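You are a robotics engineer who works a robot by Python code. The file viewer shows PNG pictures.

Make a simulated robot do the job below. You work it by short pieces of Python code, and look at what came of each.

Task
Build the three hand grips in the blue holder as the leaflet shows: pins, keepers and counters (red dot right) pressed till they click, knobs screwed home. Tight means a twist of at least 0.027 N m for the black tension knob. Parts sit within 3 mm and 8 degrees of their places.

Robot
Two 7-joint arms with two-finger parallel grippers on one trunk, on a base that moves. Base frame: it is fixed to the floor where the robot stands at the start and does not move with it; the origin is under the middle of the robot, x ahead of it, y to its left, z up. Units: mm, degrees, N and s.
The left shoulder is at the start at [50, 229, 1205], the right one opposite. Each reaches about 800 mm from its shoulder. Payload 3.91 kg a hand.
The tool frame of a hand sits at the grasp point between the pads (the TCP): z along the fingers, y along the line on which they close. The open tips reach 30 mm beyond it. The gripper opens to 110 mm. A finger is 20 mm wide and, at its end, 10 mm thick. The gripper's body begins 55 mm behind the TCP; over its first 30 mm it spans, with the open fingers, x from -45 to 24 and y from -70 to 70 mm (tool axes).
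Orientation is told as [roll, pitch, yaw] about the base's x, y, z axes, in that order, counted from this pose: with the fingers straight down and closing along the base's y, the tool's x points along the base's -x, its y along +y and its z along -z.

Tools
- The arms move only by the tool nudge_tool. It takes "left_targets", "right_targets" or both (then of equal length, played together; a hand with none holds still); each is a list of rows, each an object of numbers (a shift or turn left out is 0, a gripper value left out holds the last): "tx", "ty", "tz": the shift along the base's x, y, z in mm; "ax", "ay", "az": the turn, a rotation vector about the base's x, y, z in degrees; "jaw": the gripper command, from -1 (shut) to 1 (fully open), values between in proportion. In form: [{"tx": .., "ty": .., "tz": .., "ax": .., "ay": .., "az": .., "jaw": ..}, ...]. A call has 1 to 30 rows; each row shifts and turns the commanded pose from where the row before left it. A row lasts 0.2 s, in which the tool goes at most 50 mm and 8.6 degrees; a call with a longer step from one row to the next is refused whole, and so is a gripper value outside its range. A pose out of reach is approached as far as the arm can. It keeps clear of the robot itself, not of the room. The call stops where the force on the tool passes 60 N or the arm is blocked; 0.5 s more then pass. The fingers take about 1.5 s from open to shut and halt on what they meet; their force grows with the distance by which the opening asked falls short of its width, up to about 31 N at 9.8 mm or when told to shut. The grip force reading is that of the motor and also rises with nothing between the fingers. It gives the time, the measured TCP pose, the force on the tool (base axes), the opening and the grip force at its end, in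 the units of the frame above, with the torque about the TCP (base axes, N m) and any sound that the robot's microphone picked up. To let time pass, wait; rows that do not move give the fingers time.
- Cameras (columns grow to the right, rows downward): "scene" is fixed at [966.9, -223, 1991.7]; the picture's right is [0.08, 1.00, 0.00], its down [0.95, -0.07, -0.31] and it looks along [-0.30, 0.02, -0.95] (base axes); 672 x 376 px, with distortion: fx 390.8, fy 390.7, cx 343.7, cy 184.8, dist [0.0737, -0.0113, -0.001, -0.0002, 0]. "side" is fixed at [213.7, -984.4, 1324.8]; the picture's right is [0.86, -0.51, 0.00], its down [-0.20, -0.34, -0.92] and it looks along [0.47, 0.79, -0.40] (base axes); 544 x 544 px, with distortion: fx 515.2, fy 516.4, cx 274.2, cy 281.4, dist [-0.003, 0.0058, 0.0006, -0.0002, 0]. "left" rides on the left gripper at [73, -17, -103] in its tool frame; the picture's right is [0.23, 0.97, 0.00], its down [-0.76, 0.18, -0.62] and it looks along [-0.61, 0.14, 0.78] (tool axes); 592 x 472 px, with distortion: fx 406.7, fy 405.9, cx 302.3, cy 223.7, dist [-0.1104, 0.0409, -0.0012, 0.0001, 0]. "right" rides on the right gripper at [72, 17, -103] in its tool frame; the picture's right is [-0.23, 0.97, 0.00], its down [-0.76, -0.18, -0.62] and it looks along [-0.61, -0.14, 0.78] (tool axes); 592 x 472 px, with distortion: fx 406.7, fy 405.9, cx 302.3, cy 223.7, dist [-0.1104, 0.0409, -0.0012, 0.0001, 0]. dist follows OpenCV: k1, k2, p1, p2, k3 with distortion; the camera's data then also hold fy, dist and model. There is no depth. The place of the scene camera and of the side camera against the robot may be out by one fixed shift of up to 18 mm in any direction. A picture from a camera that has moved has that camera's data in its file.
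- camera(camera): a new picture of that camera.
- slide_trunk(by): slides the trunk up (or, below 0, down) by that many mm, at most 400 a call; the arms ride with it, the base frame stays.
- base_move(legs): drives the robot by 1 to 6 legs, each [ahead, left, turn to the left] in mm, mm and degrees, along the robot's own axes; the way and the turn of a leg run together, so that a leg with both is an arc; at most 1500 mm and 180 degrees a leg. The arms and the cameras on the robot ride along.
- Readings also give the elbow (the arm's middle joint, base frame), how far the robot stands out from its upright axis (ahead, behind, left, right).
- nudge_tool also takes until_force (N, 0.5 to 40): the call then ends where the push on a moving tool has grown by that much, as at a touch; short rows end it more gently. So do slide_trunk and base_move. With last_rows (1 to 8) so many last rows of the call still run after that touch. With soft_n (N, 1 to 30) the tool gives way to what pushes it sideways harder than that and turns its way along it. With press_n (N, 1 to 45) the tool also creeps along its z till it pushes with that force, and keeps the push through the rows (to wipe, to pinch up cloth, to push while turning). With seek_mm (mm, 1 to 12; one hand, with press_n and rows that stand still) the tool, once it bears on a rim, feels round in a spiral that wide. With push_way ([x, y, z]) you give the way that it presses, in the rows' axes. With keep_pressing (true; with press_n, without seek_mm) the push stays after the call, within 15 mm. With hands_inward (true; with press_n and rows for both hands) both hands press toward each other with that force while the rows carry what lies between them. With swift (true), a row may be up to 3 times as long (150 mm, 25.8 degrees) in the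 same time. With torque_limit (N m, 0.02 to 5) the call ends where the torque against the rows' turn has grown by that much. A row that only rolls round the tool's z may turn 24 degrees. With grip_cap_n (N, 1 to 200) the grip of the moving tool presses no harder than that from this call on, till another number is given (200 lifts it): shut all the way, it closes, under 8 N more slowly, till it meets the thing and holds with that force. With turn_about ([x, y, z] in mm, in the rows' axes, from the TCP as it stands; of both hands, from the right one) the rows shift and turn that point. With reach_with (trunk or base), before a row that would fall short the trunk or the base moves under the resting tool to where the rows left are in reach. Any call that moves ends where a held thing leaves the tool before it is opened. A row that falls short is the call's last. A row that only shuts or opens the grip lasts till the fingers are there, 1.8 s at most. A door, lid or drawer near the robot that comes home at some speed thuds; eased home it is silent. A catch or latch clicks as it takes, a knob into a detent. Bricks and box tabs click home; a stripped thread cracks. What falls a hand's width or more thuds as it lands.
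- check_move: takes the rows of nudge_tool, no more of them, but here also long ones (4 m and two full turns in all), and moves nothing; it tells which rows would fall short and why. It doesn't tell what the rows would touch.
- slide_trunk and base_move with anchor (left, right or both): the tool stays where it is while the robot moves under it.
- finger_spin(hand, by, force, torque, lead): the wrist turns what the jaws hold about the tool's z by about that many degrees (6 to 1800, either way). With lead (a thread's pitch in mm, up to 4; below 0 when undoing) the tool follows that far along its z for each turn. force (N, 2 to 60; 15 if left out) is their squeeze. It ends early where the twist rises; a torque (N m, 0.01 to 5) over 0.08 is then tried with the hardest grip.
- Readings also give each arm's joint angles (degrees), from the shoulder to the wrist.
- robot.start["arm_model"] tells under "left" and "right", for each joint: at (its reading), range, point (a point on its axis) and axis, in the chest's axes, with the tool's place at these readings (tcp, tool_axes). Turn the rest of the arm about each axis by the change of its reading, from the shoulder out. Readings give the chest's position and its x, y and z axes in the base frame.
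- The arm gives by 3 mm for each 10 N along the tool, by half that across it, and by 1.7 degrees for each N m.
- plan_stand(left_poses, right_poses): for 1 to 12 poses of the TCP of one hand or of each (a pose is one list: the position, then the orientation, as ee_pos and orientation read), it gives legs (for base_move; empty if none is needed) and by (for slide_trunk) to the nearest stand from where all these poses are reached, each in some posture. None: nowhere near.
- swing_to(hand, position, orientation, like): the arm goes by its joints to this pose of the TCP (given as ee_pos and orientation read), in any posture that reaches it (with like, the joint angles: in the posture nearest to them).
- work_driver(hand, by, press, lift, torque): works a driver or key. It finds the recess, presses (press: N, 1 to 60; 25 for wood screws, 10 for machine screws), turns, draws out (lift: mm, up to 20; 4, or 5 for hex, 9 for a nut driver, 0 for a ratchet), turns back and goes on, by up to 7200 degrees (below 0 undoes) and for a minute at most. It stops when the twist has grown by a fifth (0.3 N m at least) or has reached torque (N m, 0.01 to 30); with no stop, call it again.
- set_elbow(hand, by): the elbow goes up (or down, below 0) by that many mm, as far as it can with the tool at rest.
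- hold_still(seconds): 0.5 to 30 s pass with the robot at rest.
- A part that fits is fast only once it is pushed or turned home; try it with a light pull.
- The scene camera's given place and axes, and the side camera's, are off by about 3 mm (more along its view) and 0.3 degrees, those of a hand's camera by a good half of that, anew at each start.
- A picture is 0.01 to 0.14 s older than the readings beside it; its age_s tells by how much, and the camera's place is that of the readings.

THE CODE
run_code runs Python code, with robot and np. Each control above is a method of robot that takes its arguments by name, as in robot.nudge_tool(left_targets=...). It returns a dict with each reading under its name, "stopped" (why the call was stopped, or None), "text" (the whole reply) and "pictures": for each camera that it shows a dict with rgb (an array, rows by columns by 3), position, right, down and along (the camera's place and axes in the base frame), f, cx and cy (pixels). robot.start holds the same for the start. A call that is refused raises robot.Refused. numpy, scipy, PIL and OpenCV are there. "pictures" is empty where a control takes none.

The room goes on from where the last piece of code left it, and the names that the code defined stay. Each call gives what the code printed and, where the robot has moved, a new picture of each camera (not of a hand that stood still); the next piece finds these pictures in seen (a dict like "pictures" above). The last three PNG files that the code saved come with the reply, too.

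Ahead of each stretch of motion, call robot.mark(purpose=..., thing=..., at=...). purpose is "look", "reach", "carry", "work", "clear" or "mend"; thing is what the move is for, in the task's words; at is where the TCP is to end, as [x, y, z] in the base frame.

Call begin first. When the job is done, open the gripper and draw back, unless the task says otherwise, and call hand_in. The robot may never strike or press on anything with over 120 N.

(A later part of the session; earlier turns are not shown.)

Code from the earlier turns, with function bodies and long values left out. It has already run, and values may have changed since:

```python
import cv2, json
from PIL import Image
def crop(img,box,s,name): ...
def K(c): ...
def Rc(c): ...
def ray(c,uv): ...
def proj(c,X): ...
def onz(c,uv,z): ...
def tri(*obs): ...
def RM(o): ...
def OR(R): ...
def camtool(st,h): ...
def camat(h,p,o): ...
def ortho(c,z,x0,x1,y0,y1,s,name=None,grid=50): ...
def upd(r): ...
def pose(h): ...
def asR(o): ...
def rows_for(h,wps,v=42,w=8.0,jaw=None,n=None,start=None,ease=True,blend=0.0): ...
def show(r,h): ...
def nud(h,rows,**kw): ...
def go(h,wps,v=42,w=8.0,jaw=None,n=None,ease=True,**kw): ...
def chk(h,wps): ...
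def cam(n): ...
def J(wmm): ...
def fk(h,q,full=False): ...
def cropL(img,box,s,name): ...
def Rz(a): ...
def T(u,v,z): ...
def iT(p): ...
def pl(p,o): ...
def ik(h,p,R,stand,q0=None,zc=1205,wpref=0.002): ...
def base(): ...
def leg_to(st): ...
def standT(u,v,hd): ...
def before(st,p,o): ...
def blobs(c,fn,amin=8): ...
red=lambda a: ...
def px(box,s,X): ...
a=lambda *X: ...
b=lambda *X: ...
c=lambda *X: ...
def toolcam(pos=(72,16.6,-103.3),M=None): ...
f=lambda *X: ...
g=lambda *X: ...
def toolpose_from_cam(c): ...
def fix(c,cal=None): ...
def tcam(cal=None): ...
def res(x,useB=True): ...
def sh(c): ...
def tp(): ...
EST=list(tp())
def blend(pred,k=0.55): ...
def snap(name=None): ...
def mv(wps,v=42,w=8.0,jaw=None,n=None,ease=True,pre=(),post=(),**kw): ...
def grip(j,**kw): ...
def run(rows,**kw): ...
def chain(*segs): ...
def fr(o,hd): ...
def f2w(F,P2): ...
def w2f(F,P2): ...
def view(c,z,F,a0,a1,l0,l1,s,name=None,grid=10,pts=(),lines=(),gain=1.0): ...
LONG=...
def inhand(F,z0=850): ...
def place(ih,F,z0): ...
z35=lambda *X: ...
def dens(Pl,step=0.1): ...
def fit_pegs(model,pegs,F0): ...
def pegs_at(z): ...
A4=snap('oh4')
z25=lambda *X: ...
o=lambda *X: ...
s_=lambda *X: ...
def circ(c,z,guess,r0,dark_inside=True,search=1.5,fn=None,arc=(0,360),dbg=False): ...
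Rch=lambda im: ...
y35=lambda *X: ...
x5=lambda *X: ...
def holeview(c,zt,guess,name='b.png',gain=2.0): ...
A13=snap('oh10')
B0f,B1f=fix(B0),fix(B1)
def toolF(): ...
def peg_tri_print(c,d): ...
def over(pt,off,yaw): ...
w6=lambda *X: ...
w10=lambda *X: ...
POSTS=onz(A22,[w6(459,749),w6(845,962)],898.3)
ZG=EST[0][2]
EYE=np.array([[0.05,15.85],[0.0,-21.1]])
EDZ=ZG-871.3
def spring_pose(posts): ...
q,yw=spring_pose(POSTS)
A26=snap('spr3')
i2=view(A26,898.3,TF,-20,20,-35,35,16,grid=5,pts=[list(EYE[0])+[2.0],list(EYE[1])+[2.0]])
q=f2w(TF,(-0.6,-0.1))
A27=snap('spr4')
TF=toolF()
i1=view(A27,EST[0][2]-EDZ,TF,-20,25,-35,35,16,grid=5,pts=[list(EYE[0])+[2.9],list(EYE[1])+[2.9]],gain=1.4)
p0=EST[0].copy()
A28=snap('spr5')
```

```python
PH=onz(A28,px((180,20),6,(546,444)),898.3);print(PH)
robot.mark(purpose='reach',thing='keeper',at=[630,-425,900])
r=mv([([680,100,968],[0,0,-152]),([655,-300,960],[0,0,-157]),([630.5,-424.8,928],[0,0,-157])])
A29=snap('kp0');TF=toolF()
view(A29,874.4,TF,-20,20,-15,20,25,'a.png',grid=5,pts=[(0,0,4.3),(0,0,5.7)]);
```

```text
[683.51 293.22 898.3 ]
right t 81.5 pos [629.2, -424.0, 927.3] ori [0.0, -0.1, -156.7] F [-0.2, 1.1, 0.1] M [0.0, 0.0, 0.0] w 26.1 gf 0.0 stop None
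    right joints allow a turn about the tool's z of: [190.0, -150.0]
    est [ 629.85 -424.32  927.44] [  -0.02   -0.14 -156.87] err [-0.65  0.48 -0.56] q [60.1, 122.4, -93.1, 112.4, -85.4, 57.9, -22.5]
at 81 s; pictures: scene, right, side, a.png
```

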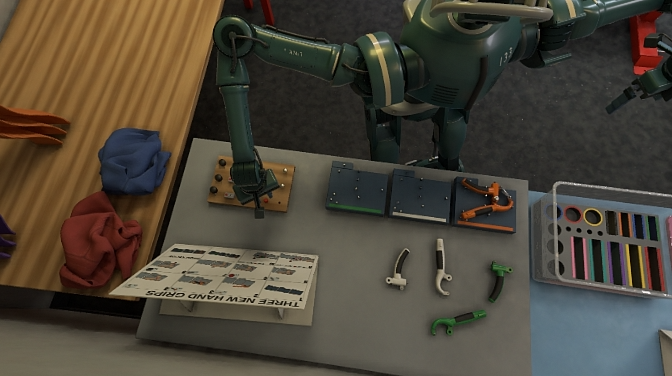

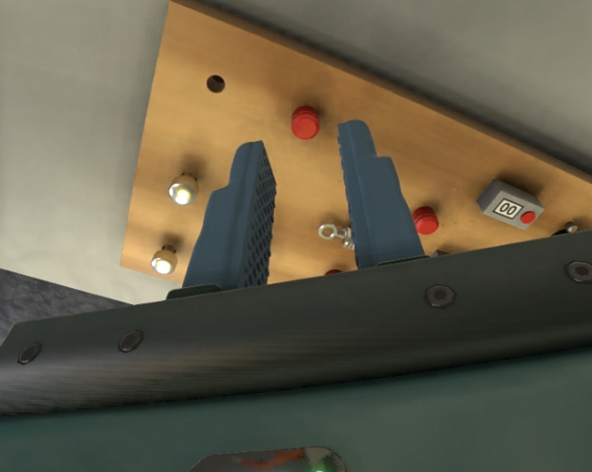

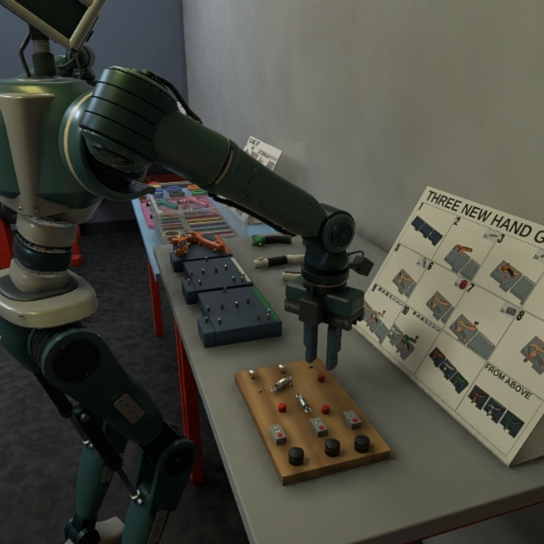

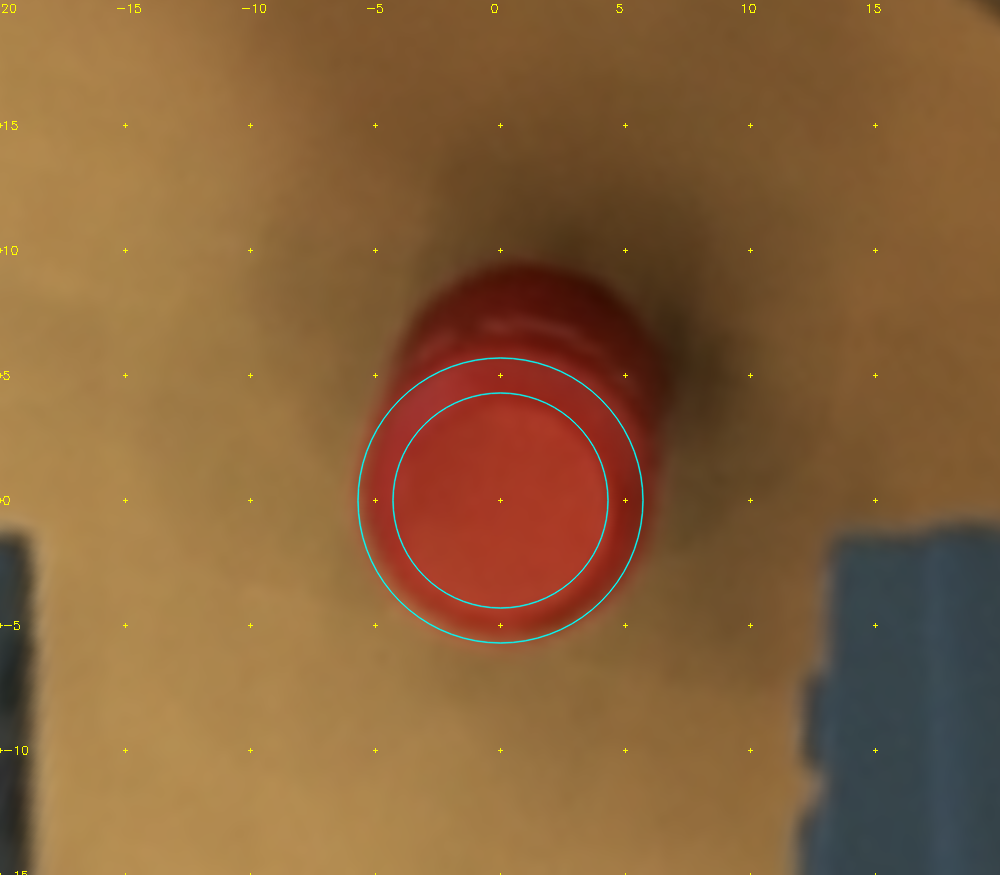

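```python
q=f2w(TF,(0.0,-0.3))
r=mv([([q[0],q[1],899.3],[0,0,-157])],v=14)
A30=snap('kp1');TF=toolF()
redn=lambda im:im[...,0]-1.3*im[...,1]
cc=circ(A30,873.5,EST[0][:2],5.7,fn=redn,dark_inside=False,arc=(TF[2]+170,TF[2]+360));print(w2f(TF,cc[0]),cc)
i1=view(A30,874.4,TF,-15,15,-12,18,25,grid=2,pts=[(0,0,4.3),(0,0,5.7)])
if np.abs(w2f(TF,cc[0])).max()<2.5: r=grip(-1)
A31=snap('kp2');TF=toolF();ZG=EST[0][2]
i2=view(A31,874.4,TF,-15,15,-12,18,25,grid=2,pts=[(0,0,4.3),(0,0,5.7)])
Image.fromarray(np.hstack([i1,i2])).save('a.png')
```

```text
right t 82.5 pos [628.2, -424.1, 898.2] ori [0.0, -0.2, -156.8] F [-0.1, -0.1, 0.0] M [0.0, 0.0, -0.03] w 26.1 gf 0.0 stop None
    right joints allow a turn about the tool's z of: [190.0, -150.0]
    est [ 629.23 -424.4   898.72] [  -0.01   -0.16 -156.91] err [-0.33  0.03 -0.58] q [59.1, 119.4, -97.4, 110.7, -87.3, 52.9, -21.4]
[0.23 1.62] (array([ 630.82, -423.98]), np.float64(5.836218068382238), 0.04606164065484686)
right t 83.3 pos [628.0, -424.0, 898.2] ori [0.2, 0.2, -156.8] F [0.3, 0.4, 0.5] M [0.01, 0.02, -0.05] w 11.2 gf 30.8 stop None
    right joints allow a turn about the tool's z of: [190.0, -150.0]
at 83 s; pictures: scene, right, side, a.png
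```

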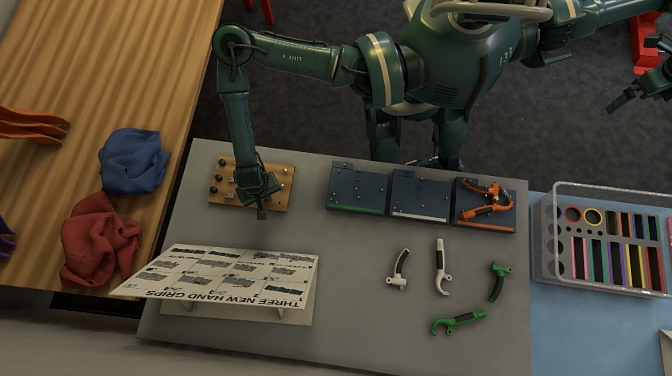

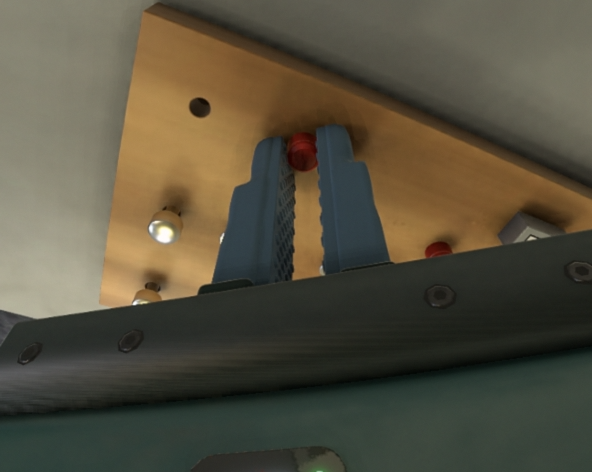

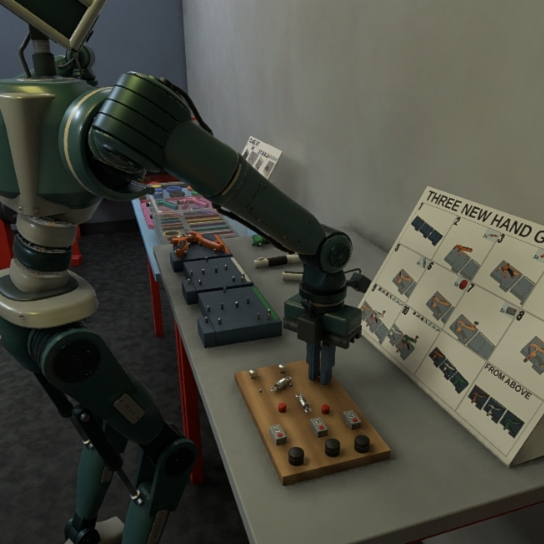

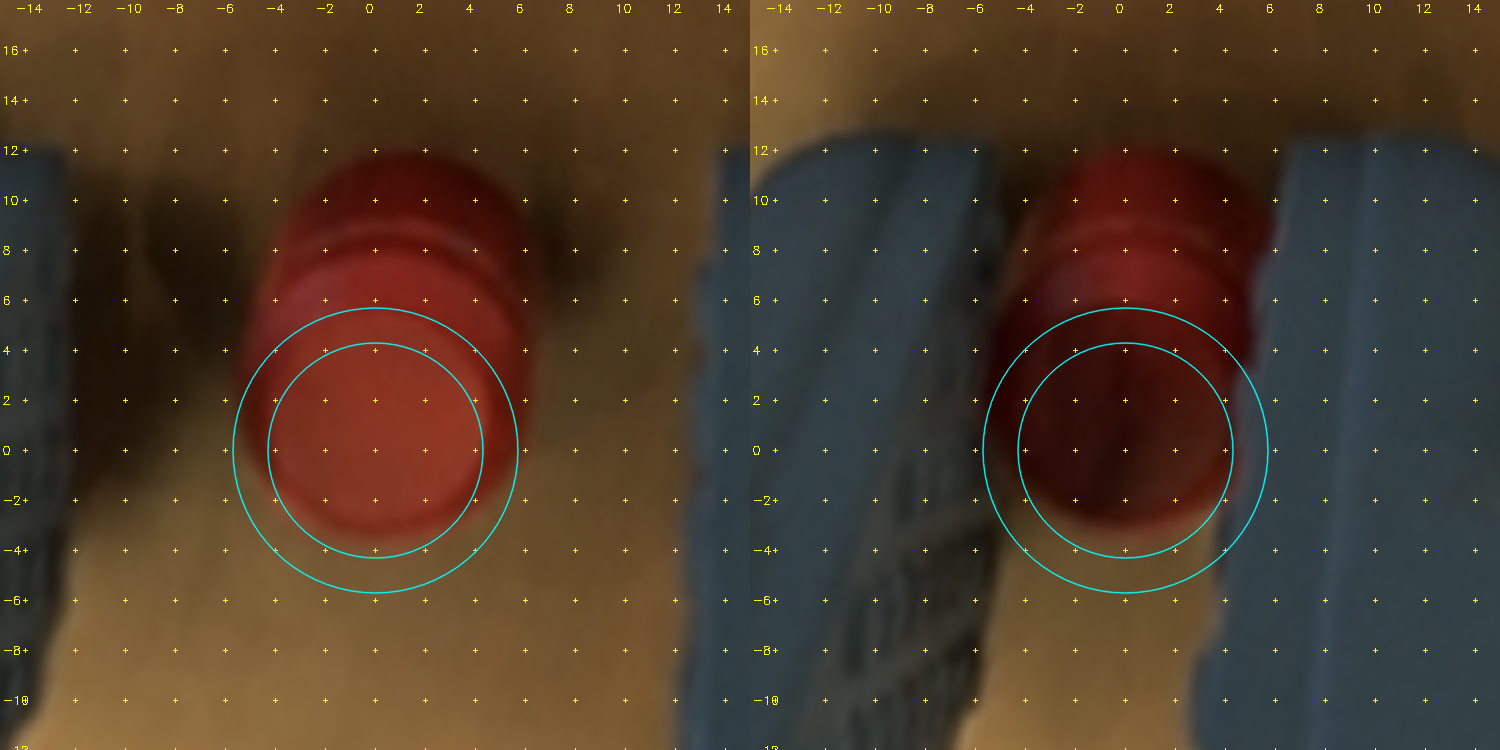

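```python
KOFF=np.array([0.0,1.1]);KTOP=24.5
q=over(PH,KOFF,-157)
robot.mark(purpose='carry',thing='keeper',at=[float(q[0]),float(q[1]),925])
p0=EST[0].copy()
r=mv([([p0[0],p0[1]+3,935],None),([665,-230,968],[0,0,-157]),([685,200,968],[0,0,-157]),([q[0],q[1],947],[0,0,-157])])
A32=snap('kp3');TF=toolF()
i1=view(A32,EST[0][2]-KTOP,TF,-15,15,-12,22,25,grid=2,pts=[list(KOFF)+[4.3]],gain=1.3)
i2=view(A32,898.3,TF,-15,15,-12,22,25,grid=2,pts=[list(KOFF)+[1.0],list(KOFF)+[2.0]],gain=1.3)
Image.fromarray(np.hstack([i1,i2])).save('a.png')
```

```text
right t 87.7 pos [683.7, 292.8, 948.2] ori [0.0, -0.1, -157.3] F [0.5, 0.0, -0.7] M [0.0, -0.02, -0.02] w 11.2 gf 31.2 stop None
    right joints allow a turn about the tool's z of: [100.0, -250.0]
    est [683.18 292.47 948.2 ] [  -0.06   -0.07 -157.17] err [ 0.68 -0.31  1.2 ] q [73.3, -4.8, -84.8, 85.3, -107.0, 95.0, 78.4]
at 88 s; pictures: scene, right, side, a.png
```

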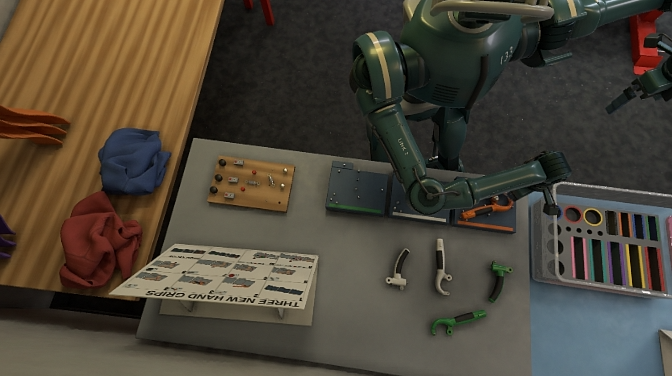

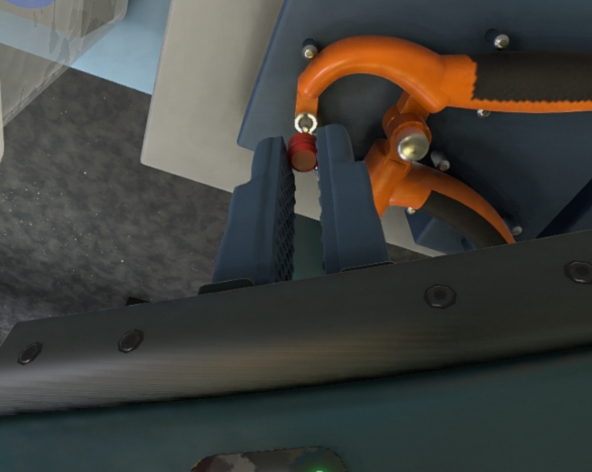

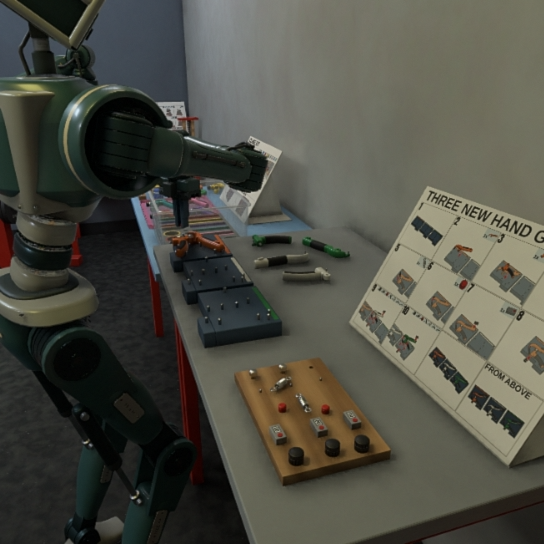

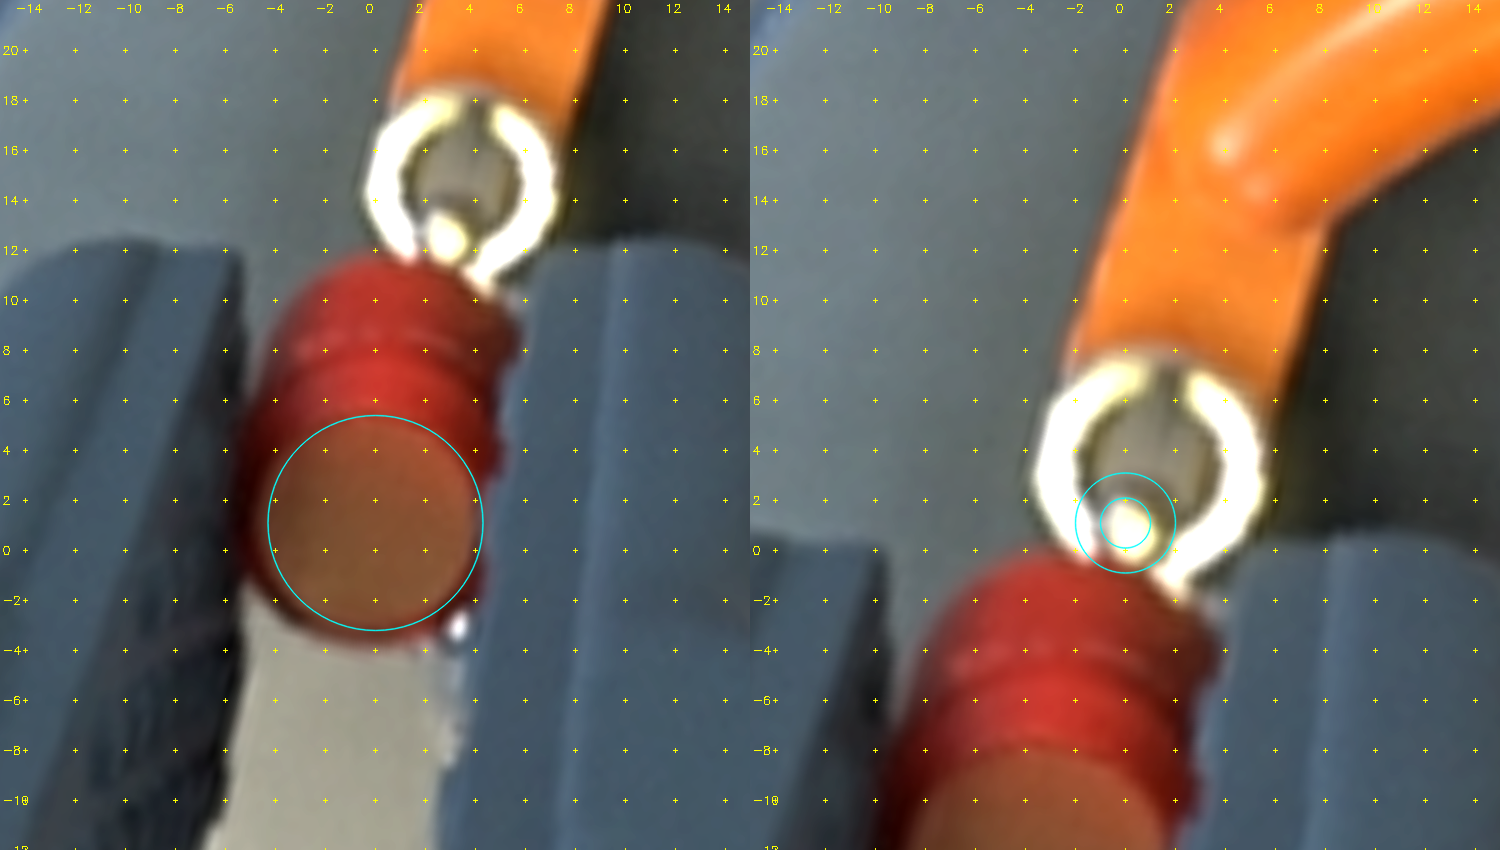

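```python
q=f2w(TF,(0.3,-0.35))
robot.mark(purpose='work',thing='keeper',at=[float(q[0]),float(q[1]),925])
r=run(chain(([([q[0],q[1],935],None)],dict(n=2)),([([q[0],q[1],923],None)],dict(n=5,ease=False))),until_force=3)
A33=snap('kp4');TF=toolF()
i1=view(A33,EST[0][2]-KTOP,TF,-15,15,-12,22,25,grid=2,pts=[list(KOFF)+[4.3]],gain=1.5)
Image.fromarray(i1).save('a.png')
```

```text
right t 89.5 pos [683.2, 292.5, 931.1] ori [-0.1, -0.1, -157.4] F [0.5, 0.3, 2.0] M [0.03, -0.03, 0.0] w 11.2 gf 31.0 stop stopped in row 6 (right hand): the force on the tool changed by as much as was asked; the commanded pose now lies on the row's line, as far along as the tool got
    right joints allow a turn about the tool's z of: [110.0, -250.0] | stopped in row 6 (right hand): the force on the tool changed by as much as was asked; the commanded pose now lies on the row's line, as far along as the tool got
    est [683.65 293.09 931.25] [  -0.14   -0.15 -157.39] err [0.68 1.03 8.25] q [71.8, -4.8, -86.3, 84.4, -108.5, 93.1, 77.9]
at 89 s; pictures: scene, right, side, a.png
```

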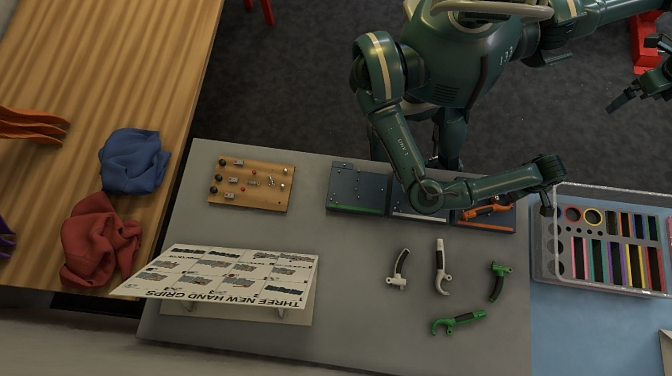

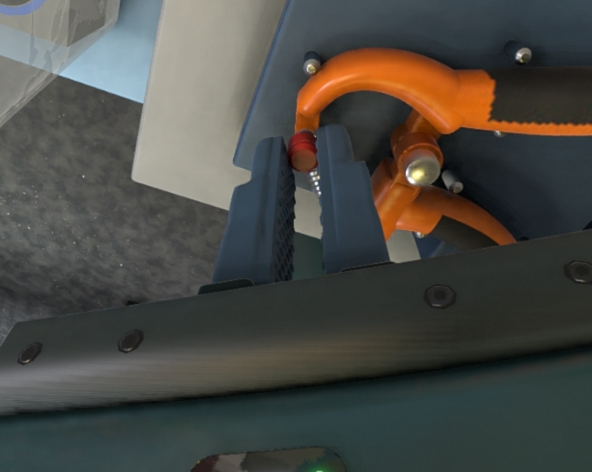

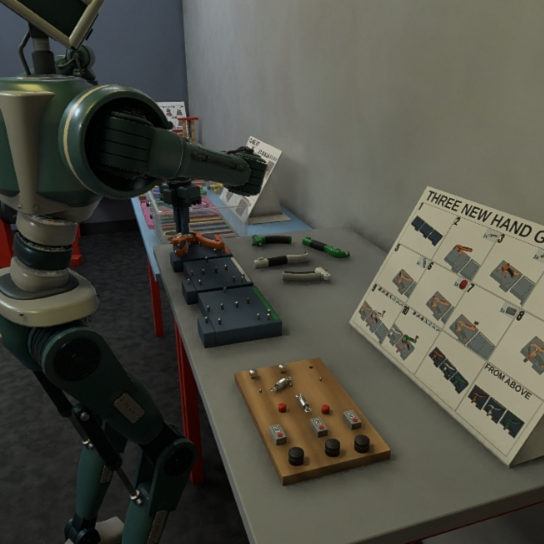

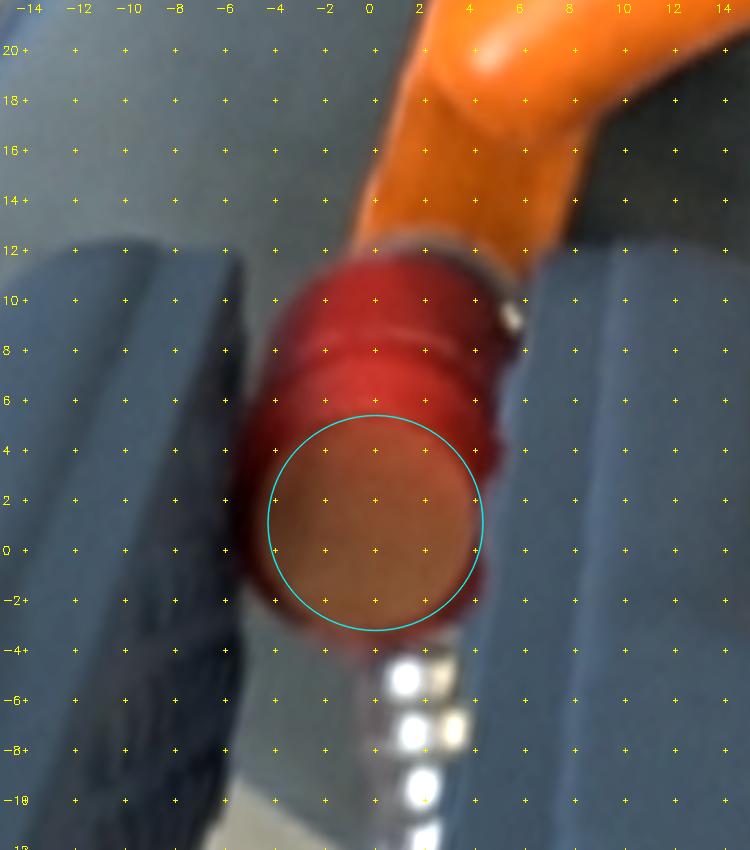

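```python
def toolFc(c): return fr(c['tp'][0],OR(c['tp'][1])[2]+90)
i1=view(A32,891.3,toolFc(A32),-12,14,-8,22,28,grid=2,pts=[(0.15,0.6,4.9)],gain=1.3)
i2=view(A33,891.3,toolFc(A33),-12,14,-8,22,28,grid=2,pts=[(-0.15,1.0,4.9)],gain=1.6)
Image.fromarray(np.hstack([i1,i2])).save('a.png')
def shift_between(c1,c2,z,F,box,s=8):
    """shift (in frame F) of the scene from picture c1 to c2 on plane z, within box"""
    g1=cv2.cvtColor(view(c1,z,F,*box,s,grid=0),cv2.COLOR_RGB2GRAY).astype(np.float32)
    b2=(box[0]-4,box[1]+4,box[2]-4,box[3]+4)
    g2=cv2.cvtColor(view(c2,z,F,*b2,s,grid=0),cv2.COLOR_RGB2GRAY).astype(np.float32)
    m=cv2.matchTemplate(g2,g1,cv2.TM_CCOEFF_NORMED);_,mx,_,l=cv2.minMaxLoc(m)
    return np.array([l[0]/s-4,-(l[1]/s-4)]),round(mx,2)
F32=toolFc(A32);post=f2w(F32,(0.15,0.6))
for z,box in((892,(-2,30,13,40)),(891.5,(0,14,28,42))):
    d,mx=shift_between(A32,A33,z,F32,box);print(d,mx,w2f(toolFc(A33),f2w(F32,np.array([0.15,0.6])+d)))
```

```text
[-0.12  0.38] 0.97 [0.41 0.3 ]
[0.12 0.12] 0.98 [0.66 0.05]
at 89 s; pictures: a.png
```

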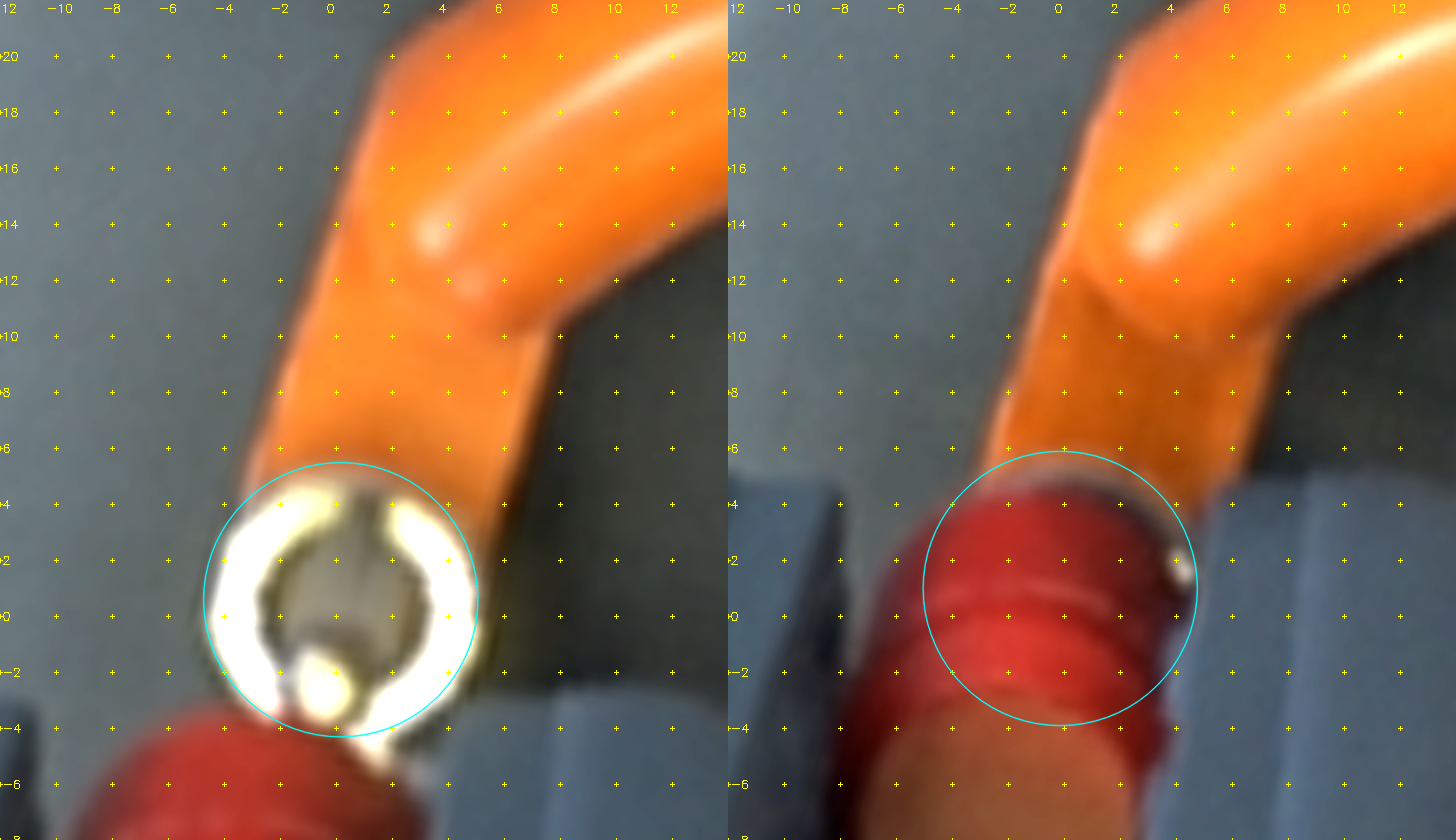

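```python
d=f2w(fr((0,0),TF[2]),(0.55,-0.7))
r=run([{'tx':float(d[0]),'ty':float(d[1]),'tz':0.4},{}]+[{'tz':-1.5}]*8,until_force=15)
A34=snap('kp5');TF=toolF()
d,mx=shift_between(A32,A34,892,F32,(-2,30,13,40));print(d,mx,w2f(toolFc(A34),f2w(F32,np.array([0.15,0.6])+d)))
cropL(A34['rgb'],(220,30,470,230),6,'a.png')
```

```text
right t 91.7 pos [682.8, 292.3, 924.1] ori [-0.1, 0.1, -157.3] F [-0.4, 2.8, 7.0] M [0.04, -0.04, 0.0] w 11.2 gf 31.0 stop None
    right joints allow a turn about the tool's z of: [110.0, -250.0] | heard: snap
    est [682.45 292.14 924.38] [  -0.13    0.01 -157.35] err [-0.77 -0.17  4.72] q [71.2, -4.7, -87.1, 84.3, -109.2, 92.3, 77.8]
[-0.12 -0.  ] 0.95 [-0.01  1.4 ]
at 92 s; pictures: scene, right, side, a.png
```

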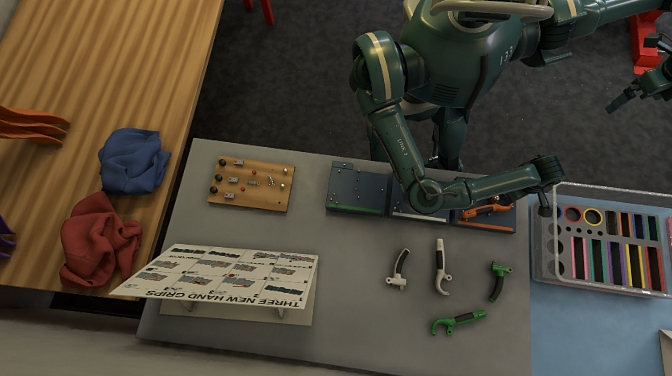

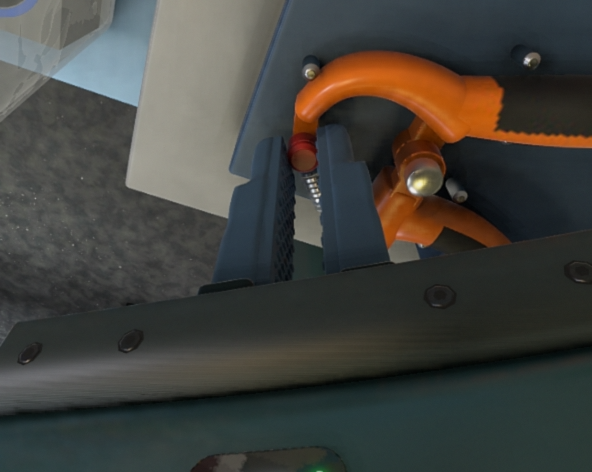

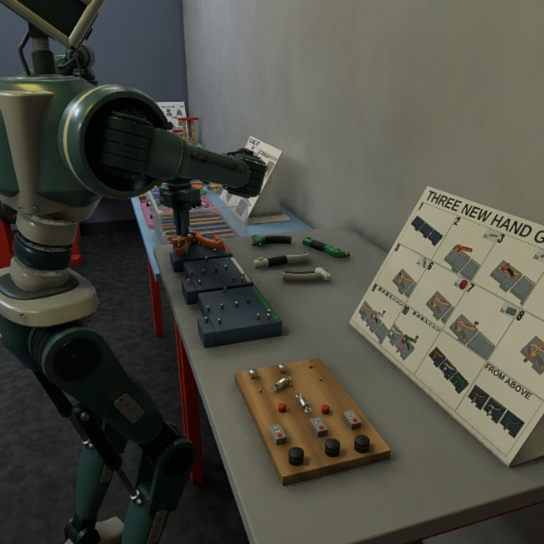

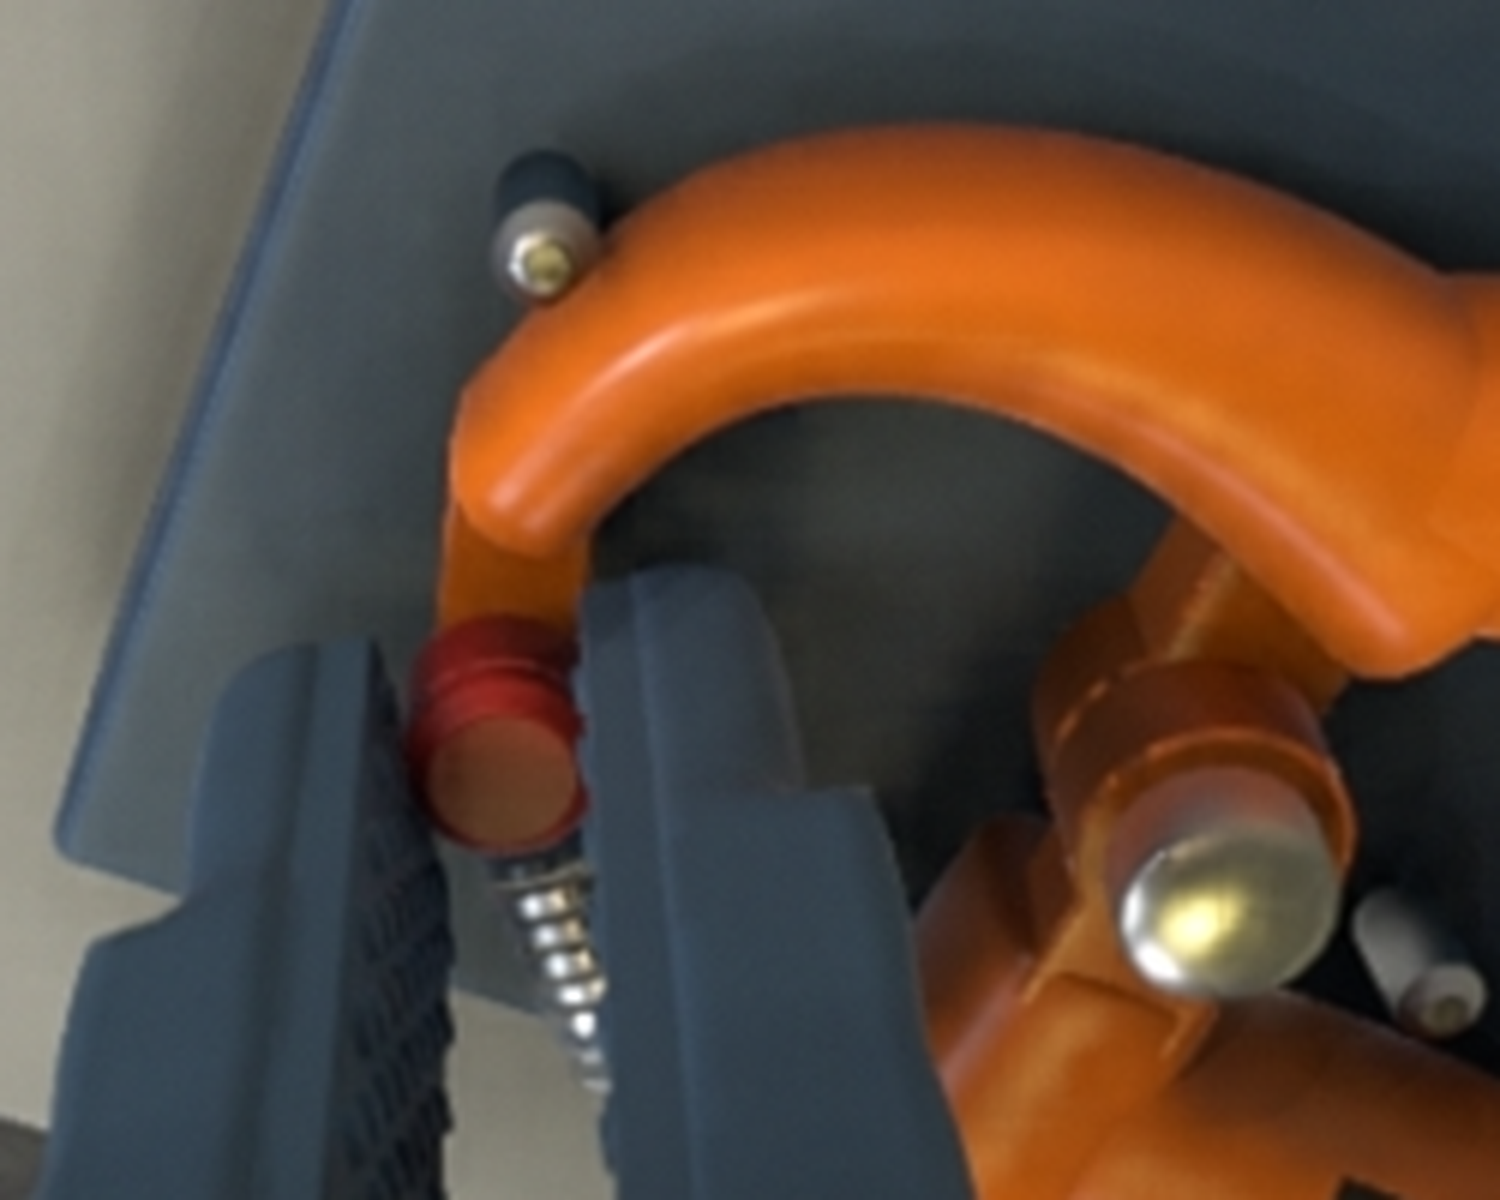

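```python
robot.mark(purpose='clear',thing='keeper',at=[683,292,960])
r=run([{'tz':3.2},{'jaw':J(19)}])
EST[:]=list(tp());p0=EST[0].copy()
r=run(chain(([([p0[0],p0[1],950],None)],dict(v=16)),([([722,175,965],[0,0,-110])],dict(jaw=J(34)))))
A35=snap('rail0')
cropL(A35['rgb'],(200,30,450,230),6,'a.png')
cropL(A4['rgb'],(190,50,290,130),10,'b.png')
cropL(A13['rgb'],(420,25,520,105),10,'c.png')
```

```text
right t 92.4 pos [684.8, 290.9, 923.1] ori [-0.1, 0.1, -157.3] F [-0.3, -0.9, -0.5] M [-0.02, -0.03, -0.02] w 19.0 gf 0.0 stop None
    right joints allow a turn about the tool's z of: [110.0, -250.0]
    est [684.68 290.43 922.63] [  -0.12    0.04 -157.27] err [ 2.23 -1.7  -4.94] q [71.2, -4.4, -87.1, 84.5, -109.2, 92.3, 77.7]
right t 94.8 pos [719.4, 177.1, 966.6] ori [-0.2, 0.3, -109.8] F [0.0, -0.4, 0.8] M [0.0, 0.01, 0.02] w 34.1 gf 0.1 stop None
    right joints allow a turn about the tool's z of: [150.0, -200.0]
    est [719.51 176.5  966.1 ] [  -0.17    0.25 -109.73] err [-2.49  1.5   1.1 ] q [77.5, 17.8, -85.7, 105.3, -101.4, 93.3, 28.8]
at 95 s; pictures: scene, right, side, a.png, b.png, c.png
```

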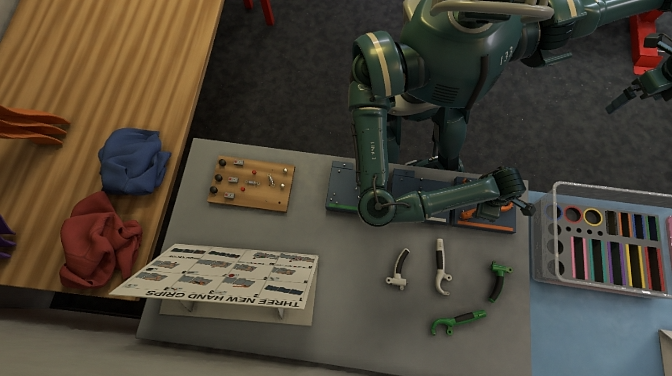

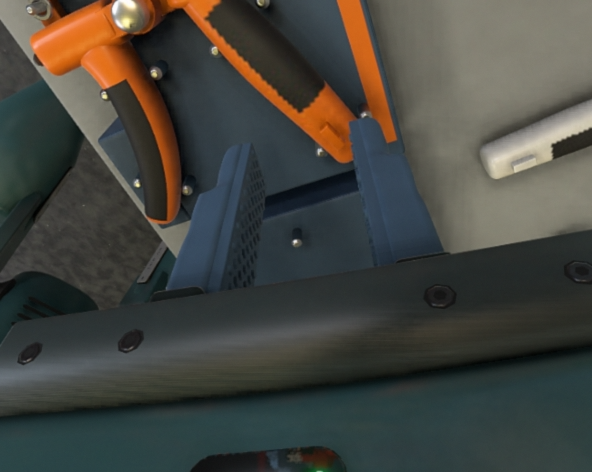

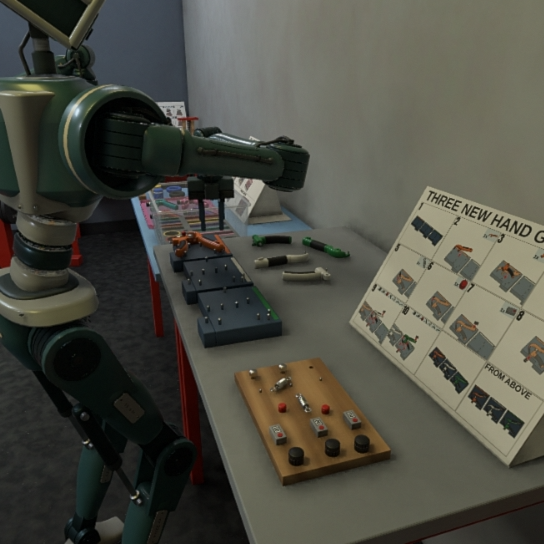

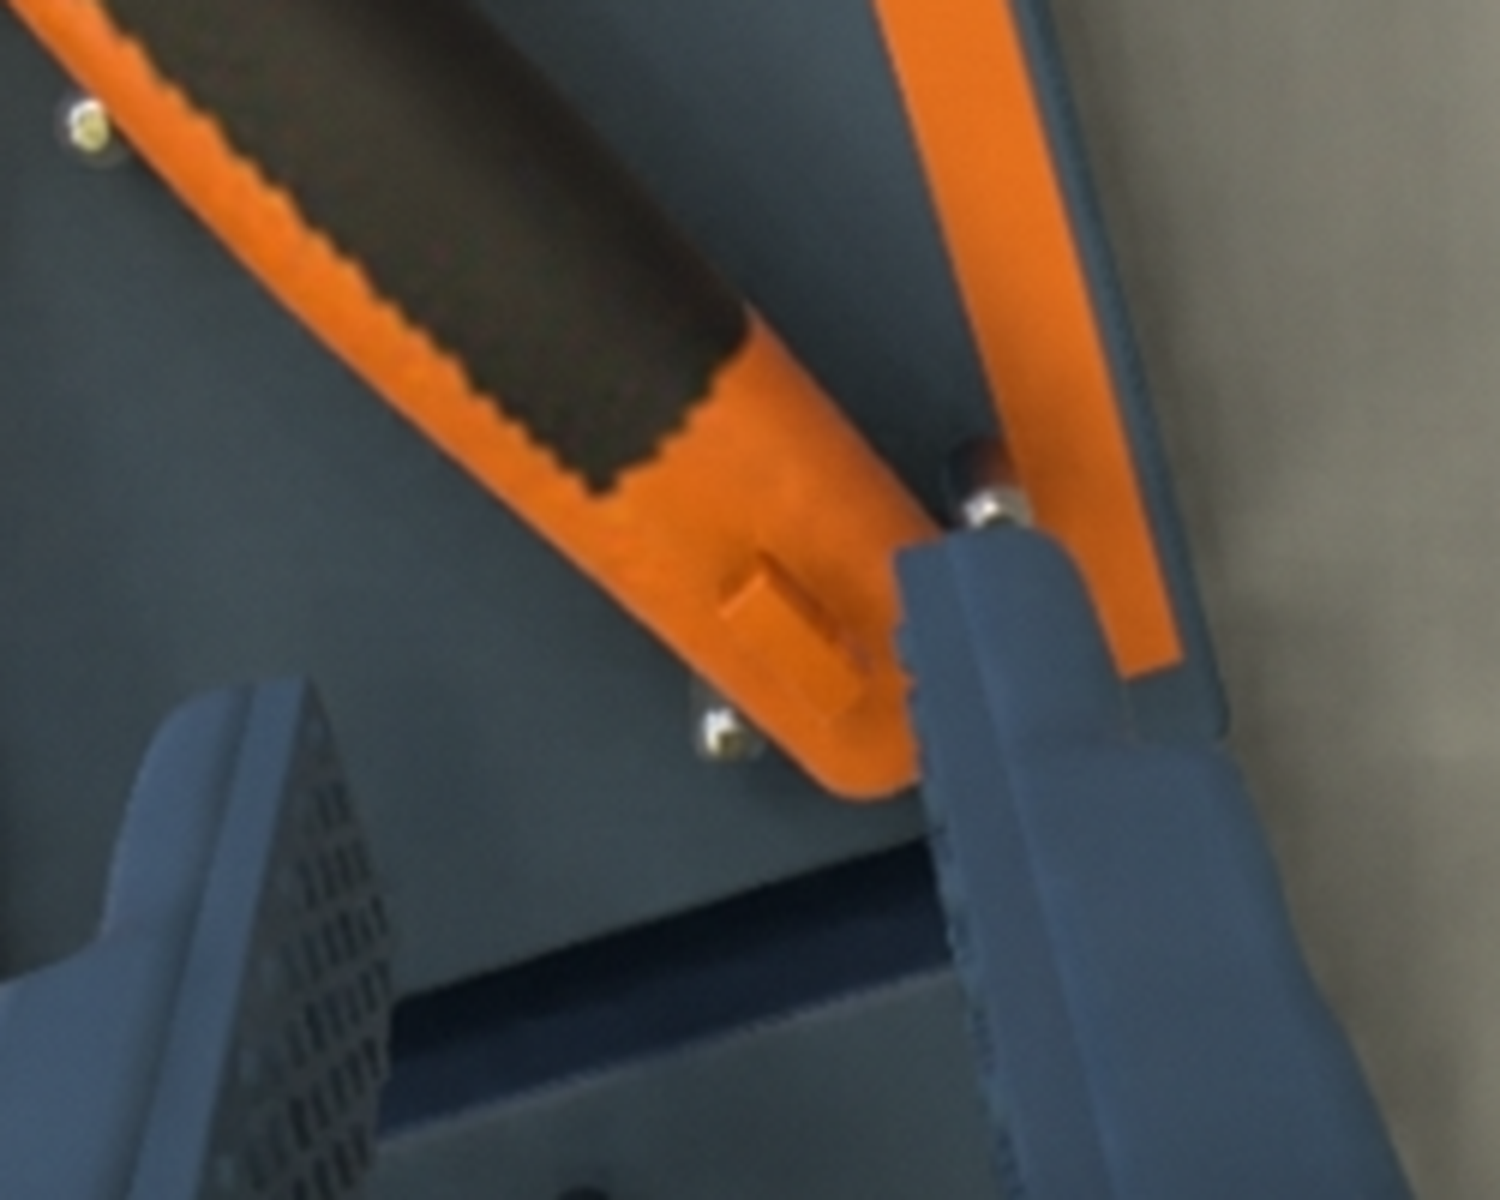

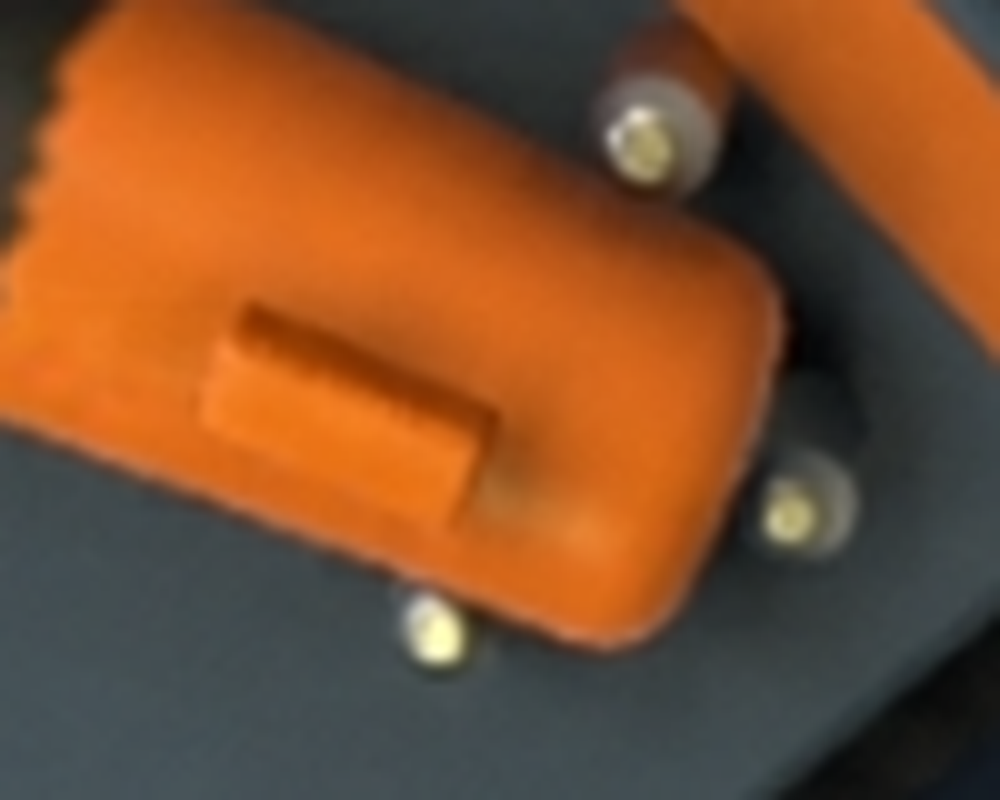

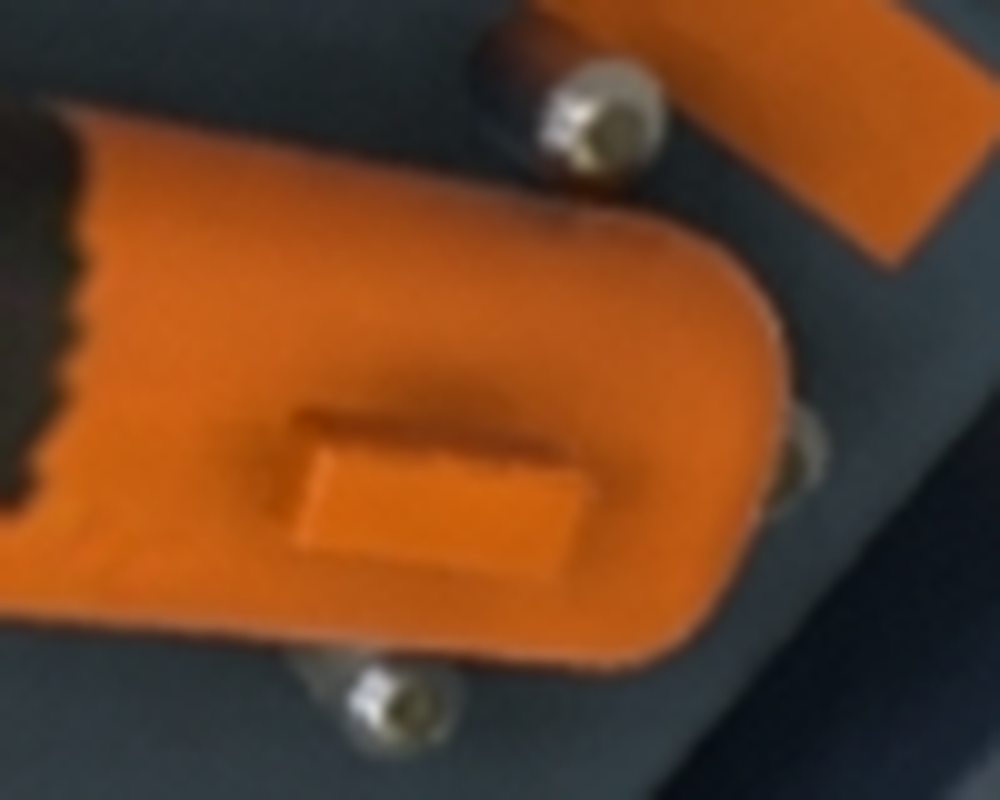

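```python
cA4=[px((190,50),10,v) for v in[(228,341),(198,413),(481,449),(452,528)]]
cA13=[px((420,25),10,v) for v in[(322,446),(295,546),(589,470),(562,577)]]
cA35=[px((200,30),6,v) for v in[(762,571),(720,613),(866,688),(826,722)]]
X=np.array([tri((A4,u),(A13,v))[0] for u,v in zip(cA4,cA13)]);print(X)
print('peg',tri((A4,px((190,50),10,(645,152))),(A13,px((420,25),10,(606,135))))[0],tri((A4,px((190,50),10,(437,633))),(A13,px((420,25),10,(403,710))))[0])
ZR=X[:,2].mean()
for c_,uv in((A4,cA4),(A13,cA13),(A35,cA35)):
    Y=onz(c_,uv,ZR);dv=(Y[2]+Y[3]-Y[0]-Y[1])/2;print(Y.mean(0),np.linalg.norm(dv),np.linalg.norm((Y[0]+Y[2]-Y[1]-Y[3])/2),np.degrees(np.arctan2(dv[1],dv[0])))
view(A35,892,fr((687.2,248.3),-79.5),-10,125,-10,45,10,'a.png',lines=[LONG])
k7=lambda *X:px((120,85),7,X)
ctr=[[(548,211),(662,186)],[(682,683),(785,663)],[(804,1015),(900,999)]]
for d_,w_ in ctr: print(onz(B0f,k7(*d_),878),onz(B0f,k7(*w_),878))
print('dot',tri((B0f,k7(804,1015)),(A29,(528.3,217.2))))
Fc=fr(onz(B0f,k7(865,1005),878),-102)
i1=view(B0f,878,Fc,-22,22,-16,16,18,grid=5);i2=view(A29,878,Fc,-22,22,-16,16,18,grid=5)
Image.fromarray(np.hstack([i1,i2])).save('b.png')
```

```text
[[726.3  168.76 904.91]
 [722.3  168.07 905.2 ]
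 [728.99 156.79 905.04]
 [724.7  155.75 905.28]]
peg [740.4  156.84 890.7 ] [713.2  152.02 890.32]
[725.91 162.49 905.11] 12.44710685883106 3.9991627789430457 -79.350557069018
[725.26 162.13 905.11] 12.381128284015169 4.6479182823645555 -77.37722829418348
[724.95 163.06 905.11] 12.175545674141 4.218525760254084 -81.22859230479847
[ 500.45 -513.59  878.  ] [ 502.83 -501.42  878.  ]
[ 555.89 -529.76  878.  ] [ 558.2  -517.57  878.  ]
[ 604.4  -540.57  878.  ] [ 606.8  -528.31  878.  ]
dot (array([ 604.65, -540.45,  877.19]), [array([ 0.4, -0.4]), array([1. , 0.3])])
at 95 s; pictures: a.png, b.png
```

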